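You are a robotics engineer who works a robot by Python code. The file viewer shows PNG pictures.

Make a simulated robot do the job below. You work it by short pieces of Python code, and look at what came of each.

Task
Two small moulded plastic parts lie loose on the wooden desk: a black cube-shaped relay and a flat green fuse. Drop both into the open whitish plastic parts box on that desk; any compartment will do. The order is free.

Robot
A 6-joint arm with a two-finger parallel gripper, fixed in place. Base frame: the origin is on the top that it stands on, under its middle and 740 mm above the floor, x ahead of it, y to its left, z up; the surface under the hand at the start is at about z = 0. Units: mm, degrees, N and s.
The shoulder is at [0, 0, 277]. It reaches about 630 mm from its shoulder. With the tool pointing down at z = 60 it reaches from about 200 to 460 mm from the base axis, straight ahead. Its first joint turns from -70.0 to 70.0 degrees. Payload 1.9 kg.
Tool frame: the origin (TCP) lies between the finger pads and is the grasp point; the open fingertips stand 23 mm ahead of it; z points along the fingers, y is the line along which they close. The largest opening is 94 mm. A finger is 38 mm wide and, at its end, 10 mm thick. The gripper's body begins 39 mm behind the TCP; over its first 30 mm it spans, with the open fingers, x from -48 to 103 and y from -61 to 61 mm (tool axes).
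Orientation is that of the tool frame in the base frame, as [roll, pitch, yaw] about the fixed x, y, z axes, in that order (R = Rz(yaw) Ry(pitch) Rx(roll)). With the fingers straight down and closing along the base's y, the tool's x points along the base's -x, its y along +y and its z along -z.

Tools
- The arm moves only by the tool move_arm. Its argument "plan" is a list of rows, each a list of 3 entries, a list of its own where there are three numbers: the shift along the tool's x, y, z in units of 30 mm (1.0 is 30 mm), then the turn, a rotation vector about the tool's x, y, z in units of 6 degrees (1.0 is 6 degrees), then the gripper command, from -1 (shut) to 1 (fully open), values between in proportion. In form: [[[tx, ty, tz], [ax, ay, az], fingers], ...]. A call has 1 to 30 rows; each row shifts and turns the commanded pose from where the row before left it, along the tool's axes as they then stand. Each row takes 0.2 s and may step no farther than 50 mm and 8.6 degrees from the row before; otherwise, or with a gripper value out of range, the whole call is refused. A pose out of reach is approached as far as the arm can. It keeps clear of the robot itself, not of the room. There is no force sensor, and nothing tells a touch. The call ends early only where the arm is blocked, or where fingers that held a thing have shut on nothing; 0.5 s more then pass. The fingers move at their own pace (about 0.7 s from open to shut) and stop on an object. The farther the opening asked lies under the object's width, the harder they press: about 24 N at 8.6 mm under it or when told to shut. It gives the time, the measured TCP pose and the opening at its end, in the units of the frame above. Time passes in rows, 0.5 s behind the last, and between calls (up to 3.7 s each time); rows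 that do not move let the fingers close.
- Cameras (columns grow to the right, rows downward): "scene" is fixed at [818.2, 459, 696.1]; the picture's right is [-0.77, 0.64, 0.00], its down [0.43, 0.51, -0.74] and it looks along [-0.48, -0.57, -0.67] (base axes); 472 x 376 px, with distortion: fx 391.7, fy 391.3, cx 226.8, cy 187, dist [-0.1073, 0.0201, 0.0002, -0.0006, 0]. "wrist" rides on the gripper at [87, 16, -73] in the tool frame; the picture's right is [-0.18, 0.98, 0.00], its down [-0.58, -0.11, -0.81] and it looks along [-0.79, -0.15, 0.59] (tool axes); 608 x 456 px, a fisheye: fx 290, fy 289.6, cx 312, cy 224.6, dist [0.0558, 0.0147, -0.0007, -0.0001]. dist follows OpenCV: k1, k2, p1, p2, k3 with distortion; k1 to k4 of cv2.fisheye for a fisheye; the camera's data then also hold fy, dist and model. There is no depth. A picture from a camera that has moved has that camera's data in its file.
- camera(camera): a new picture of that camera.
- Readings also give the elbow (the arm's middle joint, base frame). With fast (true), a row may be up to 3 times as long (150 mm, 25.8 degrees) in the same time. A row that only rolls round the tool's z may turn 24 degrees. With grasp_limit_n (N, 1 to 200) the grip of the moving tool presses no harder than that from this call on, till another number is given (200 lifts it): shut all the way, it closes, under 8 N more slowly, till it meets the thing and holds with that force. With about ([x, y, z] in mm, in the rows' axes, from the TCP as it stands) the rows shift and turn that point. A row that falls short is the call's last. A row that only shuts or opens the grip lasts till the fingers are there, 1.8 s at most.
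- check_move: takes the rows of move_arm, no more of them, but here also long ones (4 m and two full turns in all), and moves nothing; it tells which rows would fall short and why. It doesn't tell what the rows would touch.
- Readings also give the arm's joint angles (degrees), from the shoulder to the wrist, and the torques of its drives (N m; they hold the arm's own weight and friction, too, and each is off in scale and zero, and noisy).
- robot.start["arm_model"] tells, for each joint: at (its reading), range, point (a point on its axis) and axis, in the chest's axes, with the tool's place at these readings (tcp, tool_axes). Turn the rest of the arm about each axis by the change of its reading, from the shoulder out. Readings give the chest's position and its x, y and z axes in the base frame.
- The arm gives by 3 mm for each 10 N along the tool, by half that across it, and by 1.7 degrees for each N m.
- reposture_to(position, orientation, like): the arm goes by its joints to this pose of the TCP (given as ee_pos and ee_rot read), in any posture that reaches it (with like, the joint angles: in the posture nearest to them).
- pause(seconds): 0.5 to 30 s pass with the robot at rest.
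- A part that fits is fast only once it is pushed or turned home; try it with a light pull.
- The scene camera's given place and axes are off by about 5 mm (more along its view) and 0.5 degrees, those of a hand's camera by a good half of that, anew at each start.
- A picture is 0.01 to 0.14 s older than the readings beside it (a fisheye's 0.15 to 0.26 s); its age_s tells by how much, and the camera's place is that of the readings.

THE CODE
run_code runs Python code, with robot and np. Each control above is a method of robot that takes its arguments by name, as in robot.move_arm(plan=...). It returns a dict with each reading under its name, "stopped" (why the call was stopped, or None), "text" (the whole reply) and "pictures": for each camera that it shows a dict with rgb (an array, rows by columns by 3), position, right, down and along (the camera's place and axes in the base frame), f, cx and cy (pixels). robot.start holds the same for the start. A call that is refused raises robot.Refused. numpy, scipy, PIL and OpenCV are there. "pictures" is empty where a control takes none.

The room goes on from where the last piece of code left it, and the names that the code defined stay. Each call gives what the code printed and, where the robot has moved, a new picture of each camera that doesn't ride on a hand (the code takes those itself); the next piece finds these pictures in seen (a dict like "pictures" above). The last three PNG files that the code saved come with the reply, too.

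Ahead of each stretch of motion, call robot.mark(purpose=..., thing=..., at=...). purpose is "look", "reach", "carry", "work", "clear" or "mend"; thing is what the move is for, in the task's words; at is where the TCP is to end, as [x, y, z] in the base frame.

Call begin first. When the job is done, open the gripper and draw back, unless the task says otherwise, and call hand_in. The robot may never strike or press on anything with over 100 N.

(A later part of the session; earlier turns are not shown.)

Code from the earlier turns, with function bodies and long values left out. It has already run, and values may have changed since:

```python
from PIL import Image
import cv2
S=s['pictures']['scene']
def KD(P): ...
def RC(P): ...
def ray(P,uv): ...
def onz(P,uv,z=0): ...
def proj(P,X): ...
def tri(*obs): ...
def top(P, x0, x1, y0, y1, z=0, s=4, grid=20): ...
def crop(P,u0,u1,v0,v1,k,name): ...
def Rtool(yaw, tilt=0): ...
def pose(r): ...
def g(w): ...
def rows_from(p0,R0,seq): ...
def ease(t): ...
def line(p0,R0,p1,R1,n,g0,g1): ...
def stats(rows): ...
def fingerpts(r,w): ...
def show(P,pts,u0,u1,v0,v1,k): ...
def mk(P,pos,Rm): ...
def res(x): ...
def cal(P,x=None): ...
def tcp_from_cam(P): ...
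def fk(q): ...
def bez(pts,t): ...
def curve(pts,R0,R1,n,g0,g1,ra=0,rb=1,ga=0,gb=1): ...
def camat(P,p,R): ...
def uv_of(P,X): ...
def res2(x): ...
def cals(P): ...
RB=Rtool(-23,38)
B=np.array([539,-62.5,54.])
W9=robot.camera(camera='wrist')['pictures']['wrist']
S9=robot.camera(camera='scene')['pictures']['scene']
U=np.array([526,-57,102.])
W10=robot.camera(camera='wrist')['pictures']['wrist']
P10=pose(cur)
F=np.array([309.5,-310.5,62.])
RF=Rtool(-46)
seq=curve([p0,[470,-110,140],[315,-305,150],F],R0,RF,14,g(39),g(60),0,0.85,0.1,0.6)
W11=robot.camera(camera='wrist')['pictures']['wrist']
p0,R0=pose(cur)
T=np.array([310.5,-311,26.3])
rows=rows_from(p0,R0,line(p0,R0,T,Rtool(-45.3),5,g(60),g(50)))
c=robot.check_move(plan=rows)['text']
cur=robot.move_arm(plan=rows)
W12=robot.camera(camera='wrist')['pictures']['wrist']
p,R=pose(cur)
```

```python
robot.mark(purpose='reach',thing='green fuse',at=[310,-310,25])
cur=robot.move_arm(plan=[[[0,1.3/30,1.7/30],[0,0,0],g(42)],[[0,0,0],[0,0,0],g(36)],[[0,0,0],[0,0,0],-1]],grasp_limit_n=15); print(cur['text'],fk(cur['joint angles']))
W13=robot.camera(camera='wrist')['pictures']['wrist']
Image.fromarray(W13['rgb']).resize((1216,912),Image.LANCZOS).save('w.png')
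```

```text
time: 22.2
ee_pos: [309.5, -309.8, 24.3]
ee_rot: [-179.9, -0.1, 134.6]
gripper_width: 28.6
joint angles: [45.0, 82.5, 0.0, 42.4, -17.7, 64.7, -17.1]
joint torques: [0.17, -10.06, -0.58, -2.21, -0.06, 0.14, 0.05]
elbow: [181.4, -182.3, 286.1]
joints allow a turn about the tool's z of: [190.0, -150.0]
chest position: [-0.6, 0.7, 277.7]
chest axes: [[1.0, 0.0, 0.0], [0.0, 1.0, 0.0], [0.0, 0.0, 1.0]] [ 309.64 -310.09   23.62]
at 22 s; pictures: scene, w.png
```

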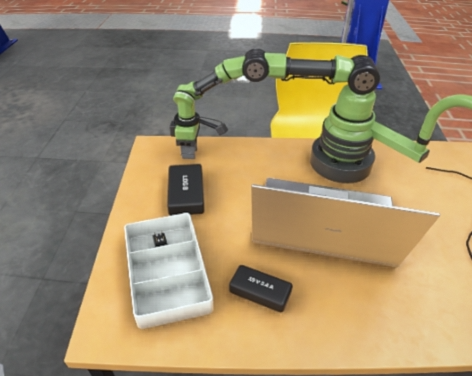

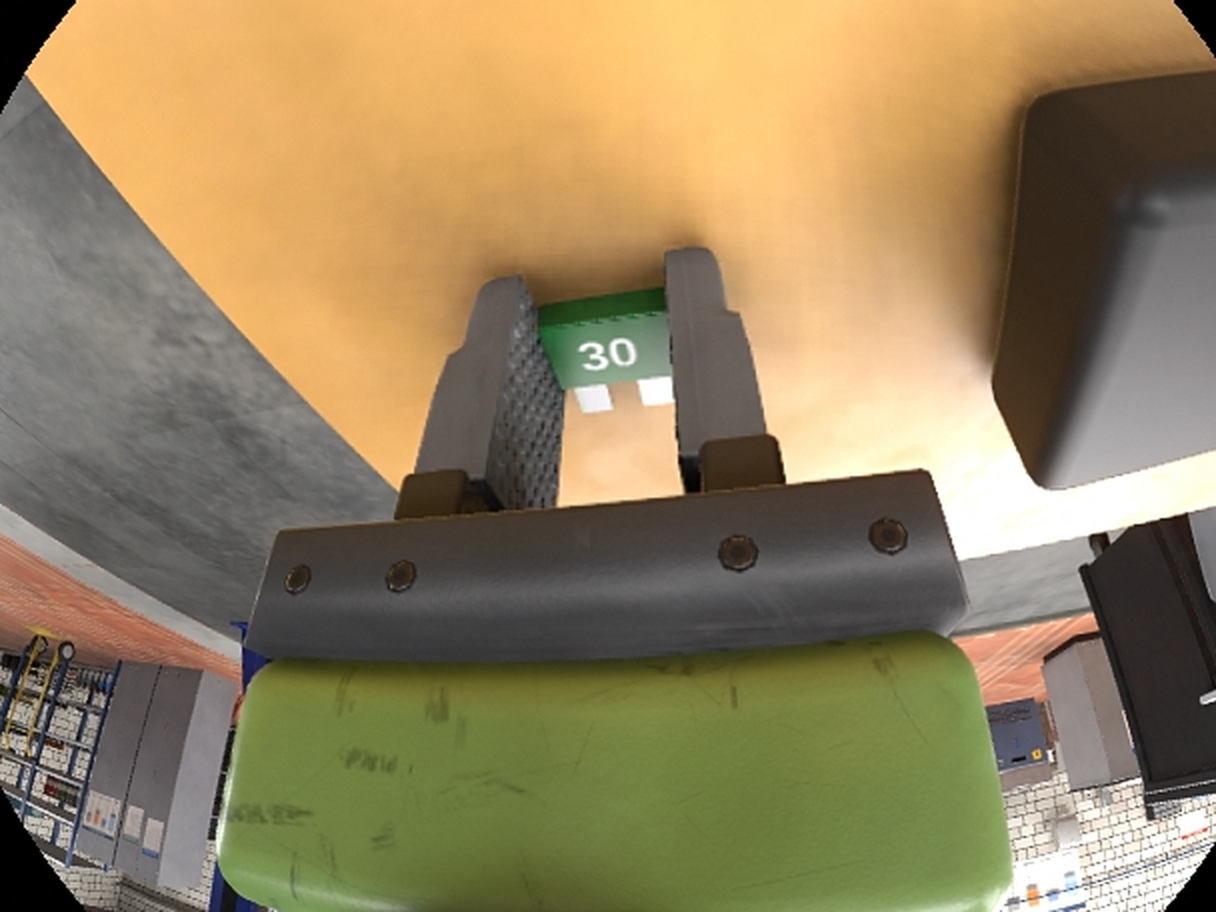

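```python
p0,R0=pose(cur)
A=np.array([526,-57,98.])
seq=curve([p0,p0+[-5,5,130],[485,-100,160],A],R0,RB,15,-1,-1,0.15,0.95)
print(np.array([s[0] for s in seq]))
rows=rows_from(p0,R0,seq); print(stats(rows)); c=robot.check_move(plan=rows)['text']; print(c)
assert 'every row' in c
robot.mark(purpose='carry',thing='green fuse',at=[528,-57.5,54])
cur=robot.move_arm(plan=rows); print(cur['text'],fk(cur['joint angles']))
W14=robot.camera(camera='wrist')['pictures']['wrist']; print(tcp_from_cam(W14))
p,R=pose(cur)
Image.fromarray(W14['rgb']).resize((1216,912),Image.LANCZOS).save('w.png')
Image.fromarray(np.hstack([top(camat(W14,p,R),450,660,-160,50,z,3.6,20) for z in (26,45)])).save('a.png')
```

```text
[[ 309.81 -308.17   39.86]
 [ 313.09 -302.89   59.06]
 [ 320.93 -292.35   79.16]
 [ 333.56 -276.55   97.32]
 [ 349.99 -256.71  112.03]
 [ 369.01 -234.23  123.04]
 [ 389.6  -210.24  130.55]
 [ 410.94 -185.64  134.88]
 [ 432.32 -161.21  136.29]
 [ 453.11 -137.64  135.04]
 [ 472.68 -115.61  131.32]
 [ 490.41  -95.82  125.34]
 [ 505.65  -78.98  117.38]
 [ 517.72  -65.83  107.9 ]
 [ 526.    -57.     98.  ]]
(15, np.float64(32.8508471678973), np.float64(4.57241531025293))
every row is in reach
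time: 25.8
ee_pos: [525.3, -58.5, 96.8]
ee_rot: [-180.0, 37.8, 156.8]
gripper_width: 28.3
joint angles: [2.3, 73.1, 0.0, 52.8, -42.1, 25.5, 43.9]
joint torques: [-0.24, -10.24, -0.61, -2.65, -0.16, -0.35, 0.05]
elbow: [254.3, -8.3, 328.5]
joints allow a turn about the tool's z of: [130.0, -210.0]
chest position: [-0.6, 0.7, 277.7]
chest axes: [[1.0, 0.0, 0.0], [0.0, 1.0, 0.0], [0.0, 0.0, 1.0]] [525.44 -57.64  97.57]
[524.76 -56.68  98.05]
at 26 s; pictures: scene, w.png, a.png
```

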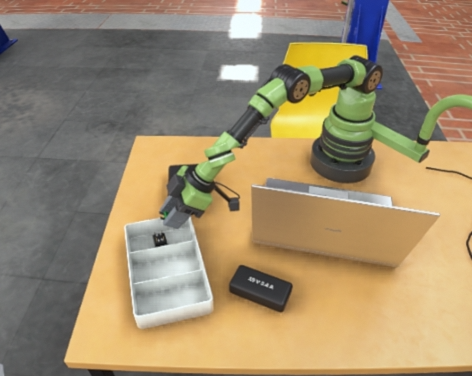

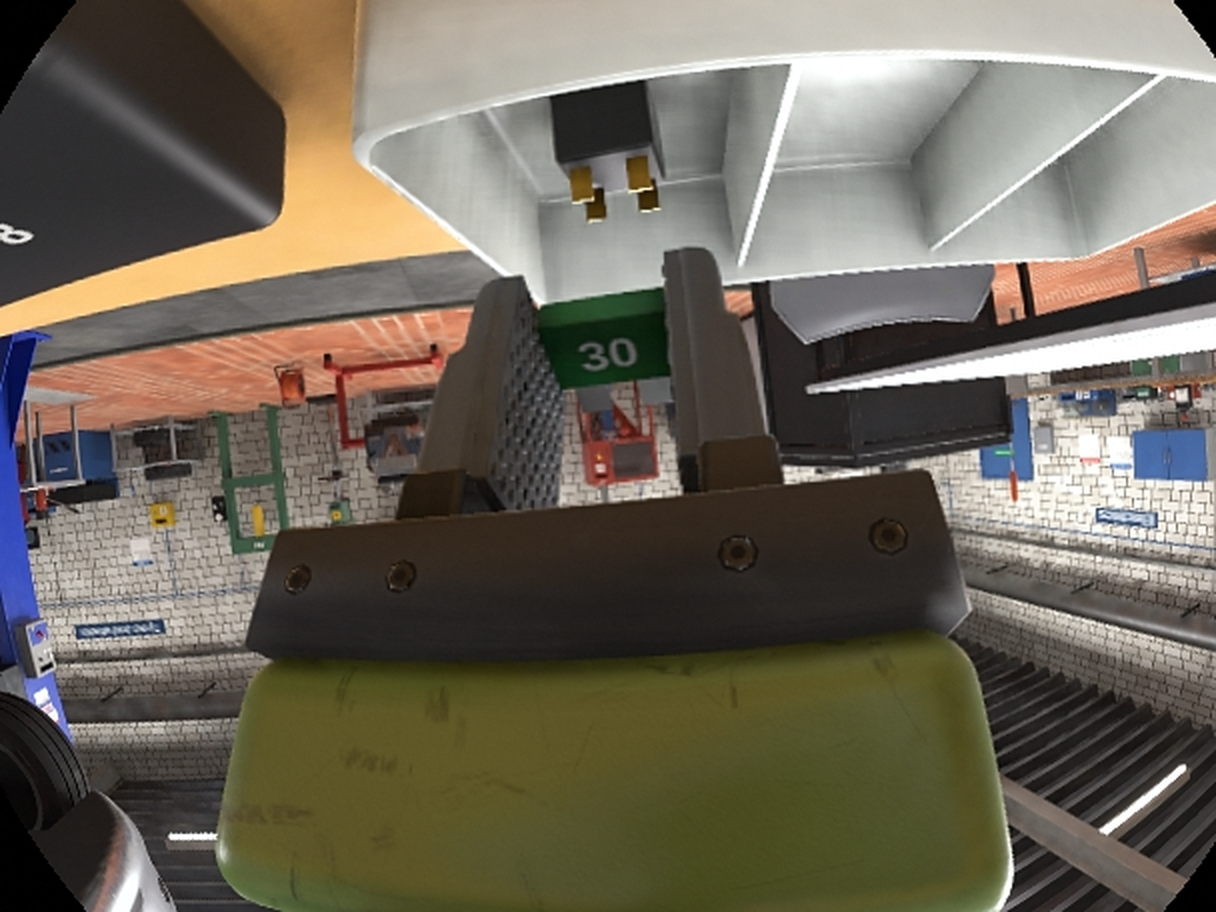

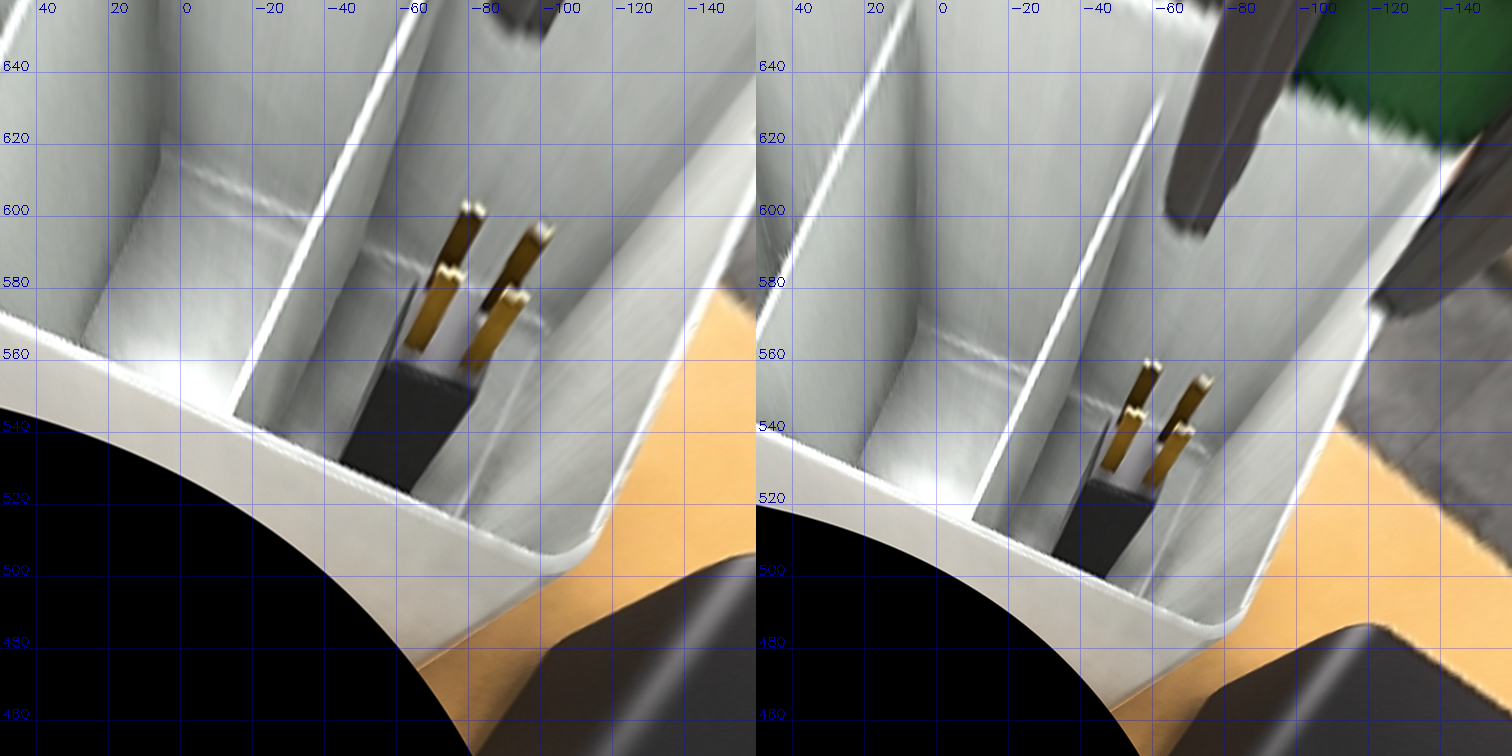

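```python
p0,R0=pose(cur); p0=np.array([525.3,-57.7,97.4])
B=np.array([523.5,-55.5,56.])
rows=rows_from(p0,R0,line(p0,R0,B,RB,5,-1,-1)); c=robot.check_move(plan=rows)['text']; print(c)
assert 'every row' in c
robot.mark(purpose='carry',thing='green fuse',at=B.tolist())
cur=robot.move_arm(plan=rows); print(cur['text'])
assert cur['stopped'] is None
robot.mark(purpose='clear',thing='green fuse',at=B.tolist())
cur=robot.move_arm(plan=[[[0,0,0],[0,0,0],g(39)]]); print(cur['text'])
W15=robot.camera(camera='wrist')['pictures']['wrist']
S15=robot.camera(camera='scene')['pictures']['scene']
Image.fromarray(W15['rgb']).resize((1216,912),Image.LANCZOS).save('w.png')
crop(S15,110,270,130,340,5,'c.png')
```

```text
every row is in reach
time: 27.4
ee_pos: [523.5, -54.5, 57.8]
ee_rot: [-179.9, 37.8, 157.5]
gripper_width: 28.3
joint angles: [2.1, 79.8, 0.0, 49.6, -46.7, 22.2, 50.4]
joint torques: [0.5, -10.09, -0.66, -2.65, -0.24, -0.36, 0.11]
elbow: [255.1, -8.6, 297.2]
joints allow a turn about the tool's z of: [120.0, -220.0]
chest position: [-0.6, 0.7, 277.7]
chest axes: [[1.0, 0.0, 0.0], [0.0, 1.0, 0.0], [0.0, 0.0, 1.0]]
time: 27.9
ee_pos: [523.6, -54.7, 57.6]
ee_rot: [-179.9, 37.8, 157.5]
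gripper_width: 39.1
joint angles: [2.1, 79.8, 0.0, 49.6, -46.7, 22.2, 50.4]
joint torques: [0.09, -10.51, -0.51, -2.52, -0.18, -0.25, 0.07]
elbow: [255.1, -8.6, 297.2]
joints allow a turn about the tool's z of: [120.0, -220.0]
chest position: [-0.6, 0.7, 277.7]
chest axes: [[1.0, 0.0, 0.0], [0.0, 1.0, 0.0], [0.0, 0.0, 1.0]]
at 28 s; pictures: scene, w.png, c.png
```

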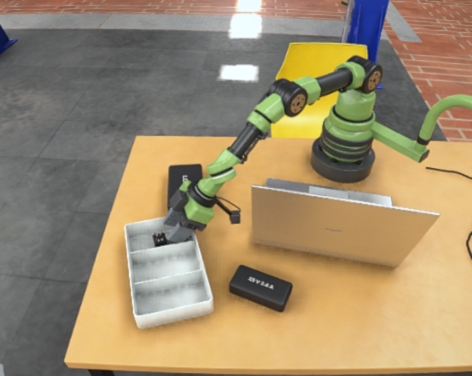

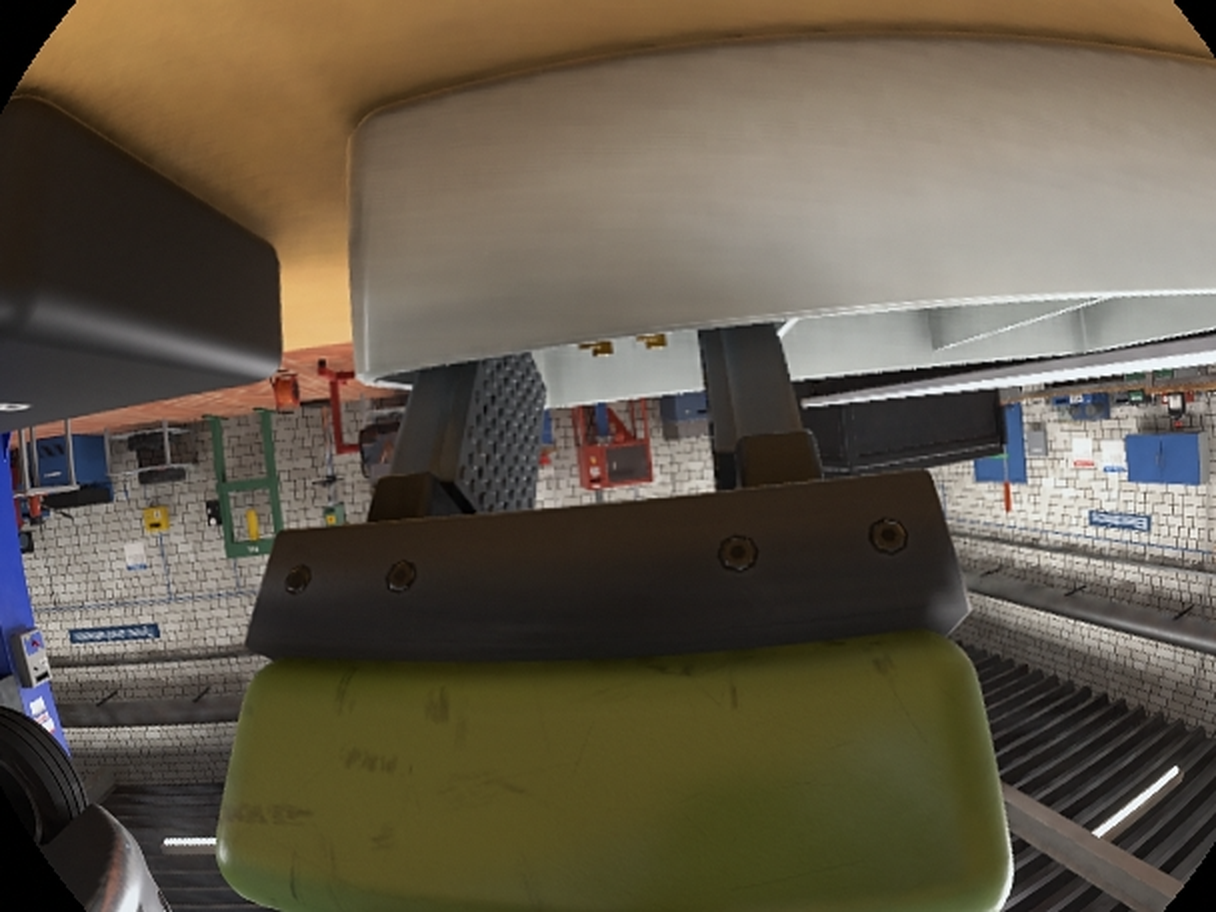

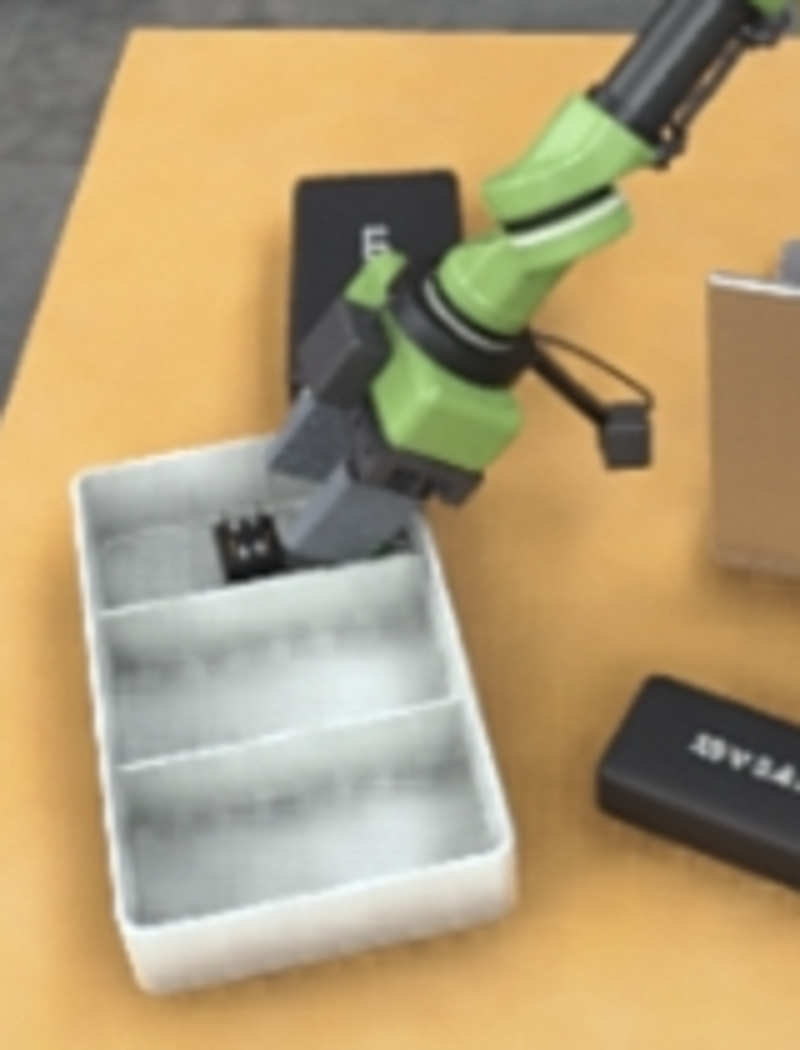

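```python
p0,R0=pose(cur)
E=np.array([480,-85,190.])
seq=curve([p0,p0+[0,0,75],E],R0,Rtool(-23,24),8,g(39),1,0.25,1,0.5,1)
rows=rows_from(p0,R0,seq); c=robot.check_move(plan=rows)['text']; print(c)
assert 'every row' in c
robot.mark(purpose='clear',thing='green fuse',at=E.tolist())
cur=robot.move_arm(plan=rows); print(cur['text'])
W16=robot.camera(camera='wrist')['pictures']['wrist']
S16=robot.camera(camera='scene')['pictures']['scene']
Image.fromarray(W16['rgb']).resize((1216,912),Image.LANCZOS).save('w.png')
crop(S16,110,230,200,335,8,'c.png')
Image.fromarray(cv2.addWeighted(S['rgb'],.5,S16['rgb'],.5,0)).resize((1180,940),Image.LANCZOS).save('a.png')
```

```text
every row is in reach
time: 30.4
ee_pos: [482.2, -83.2, 188.0]
ee_rot: [180.0, 24.3, 157.1]
gripper_width: 93.8
joint angles: [7.8, 55.9, 0.0, 58.1, -22.3, 49.9, 7.5]
joint torques: [-0.24, -10.24, -0.65, -2.78, -0.24, -0.17, 0.01]
elbow: [223.7, -30.9, 401.4]
joints allow a turn about the tool's z of: [160.0, -180.0]
chest position: [-0.6, 0.7, 277.7]
chest axes: [[1.0, 0.0, 0.0], [0.0, 1.0, 0.0], [0.0, 0.0, 1.0]]
at 30 s; pictures: scene, w.png, c.png, a.png
```

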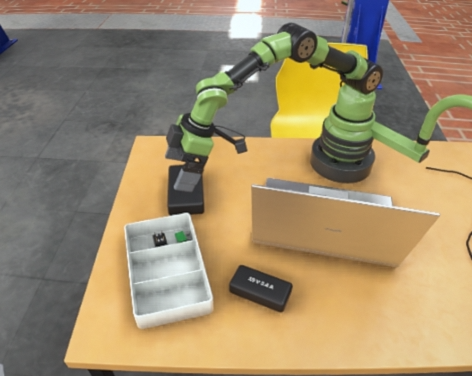

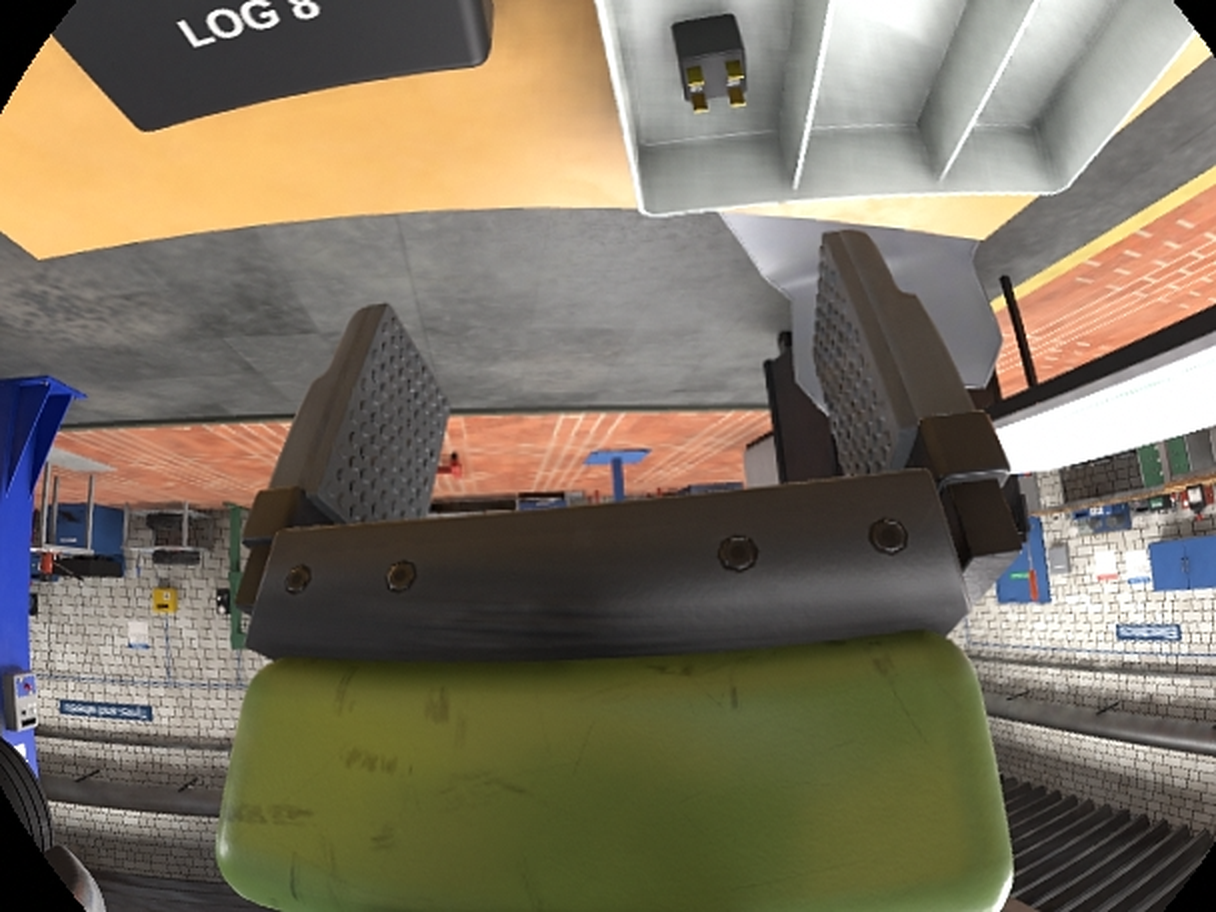

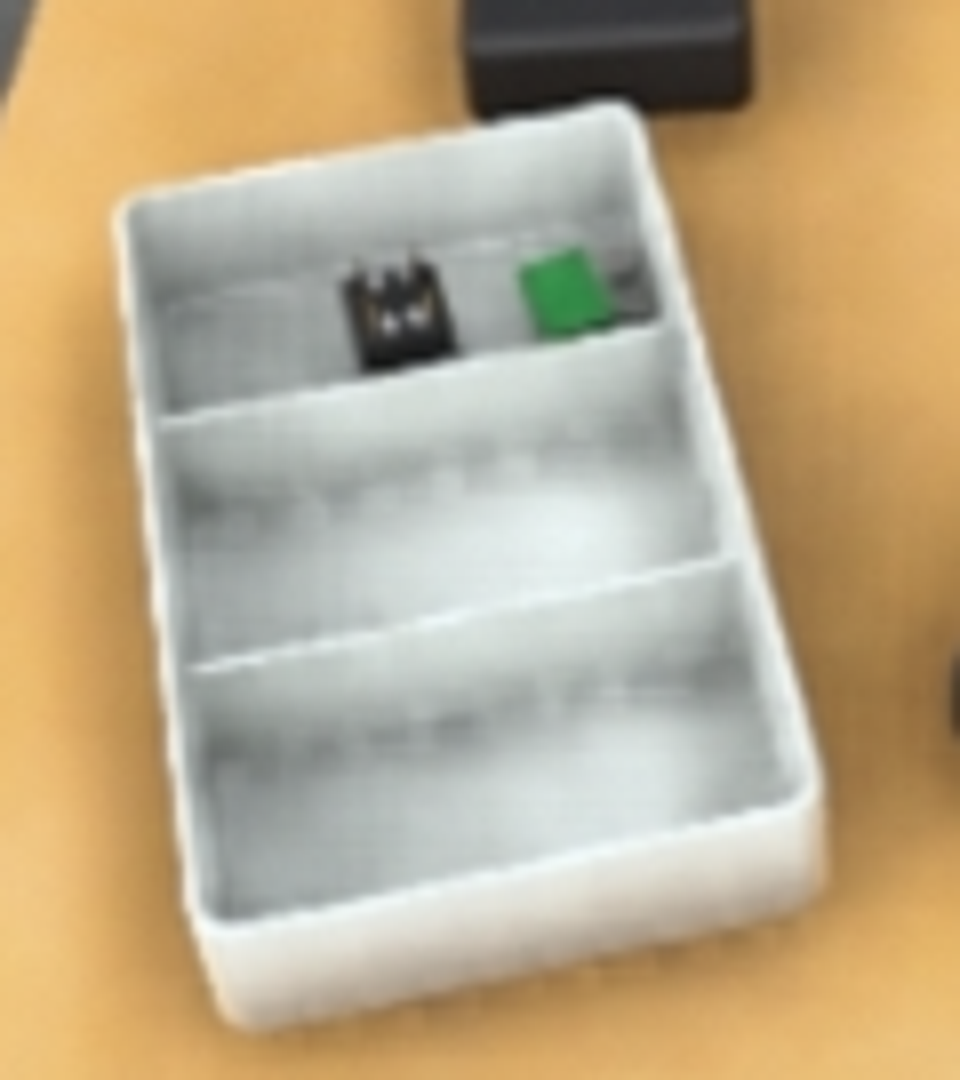

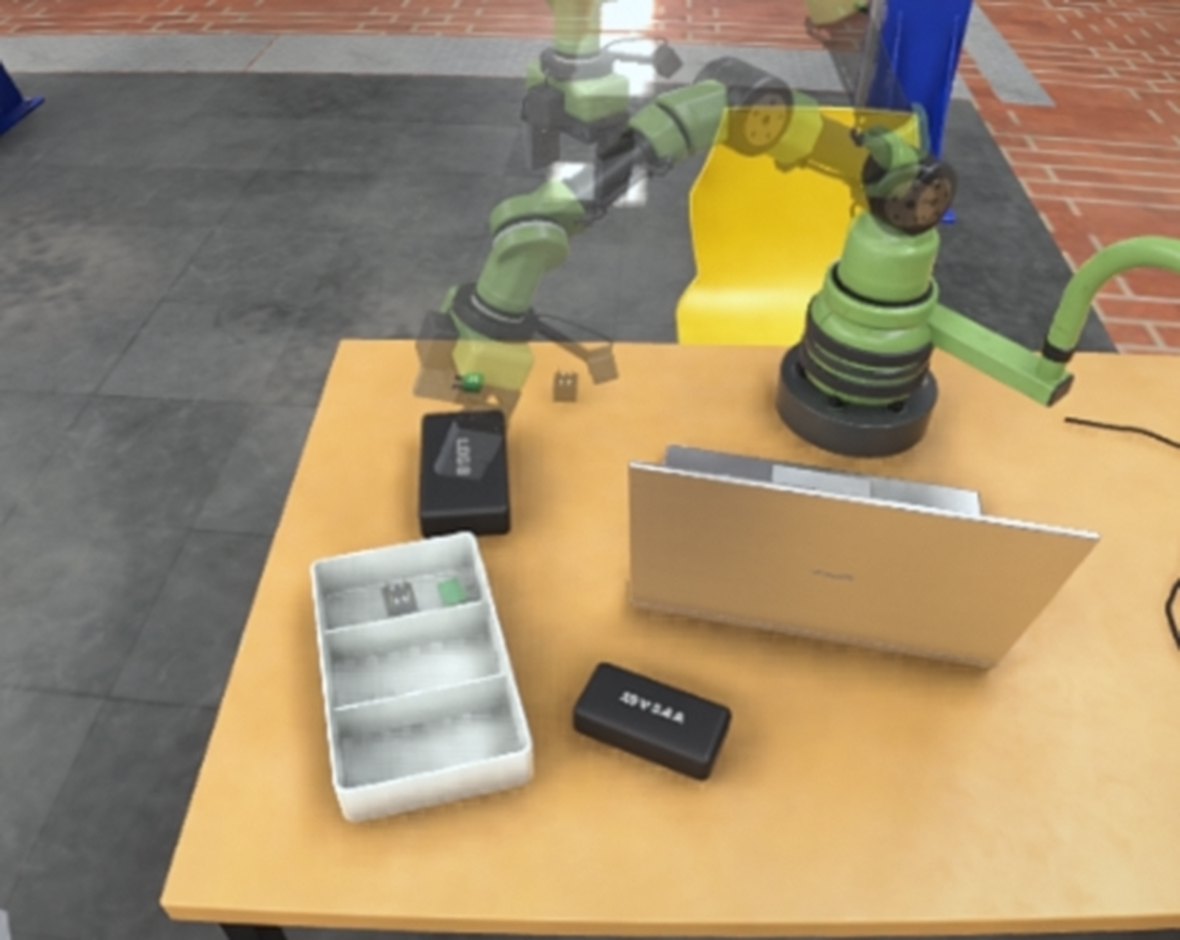

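Request:
hand_in()

```text
Handed in.
```

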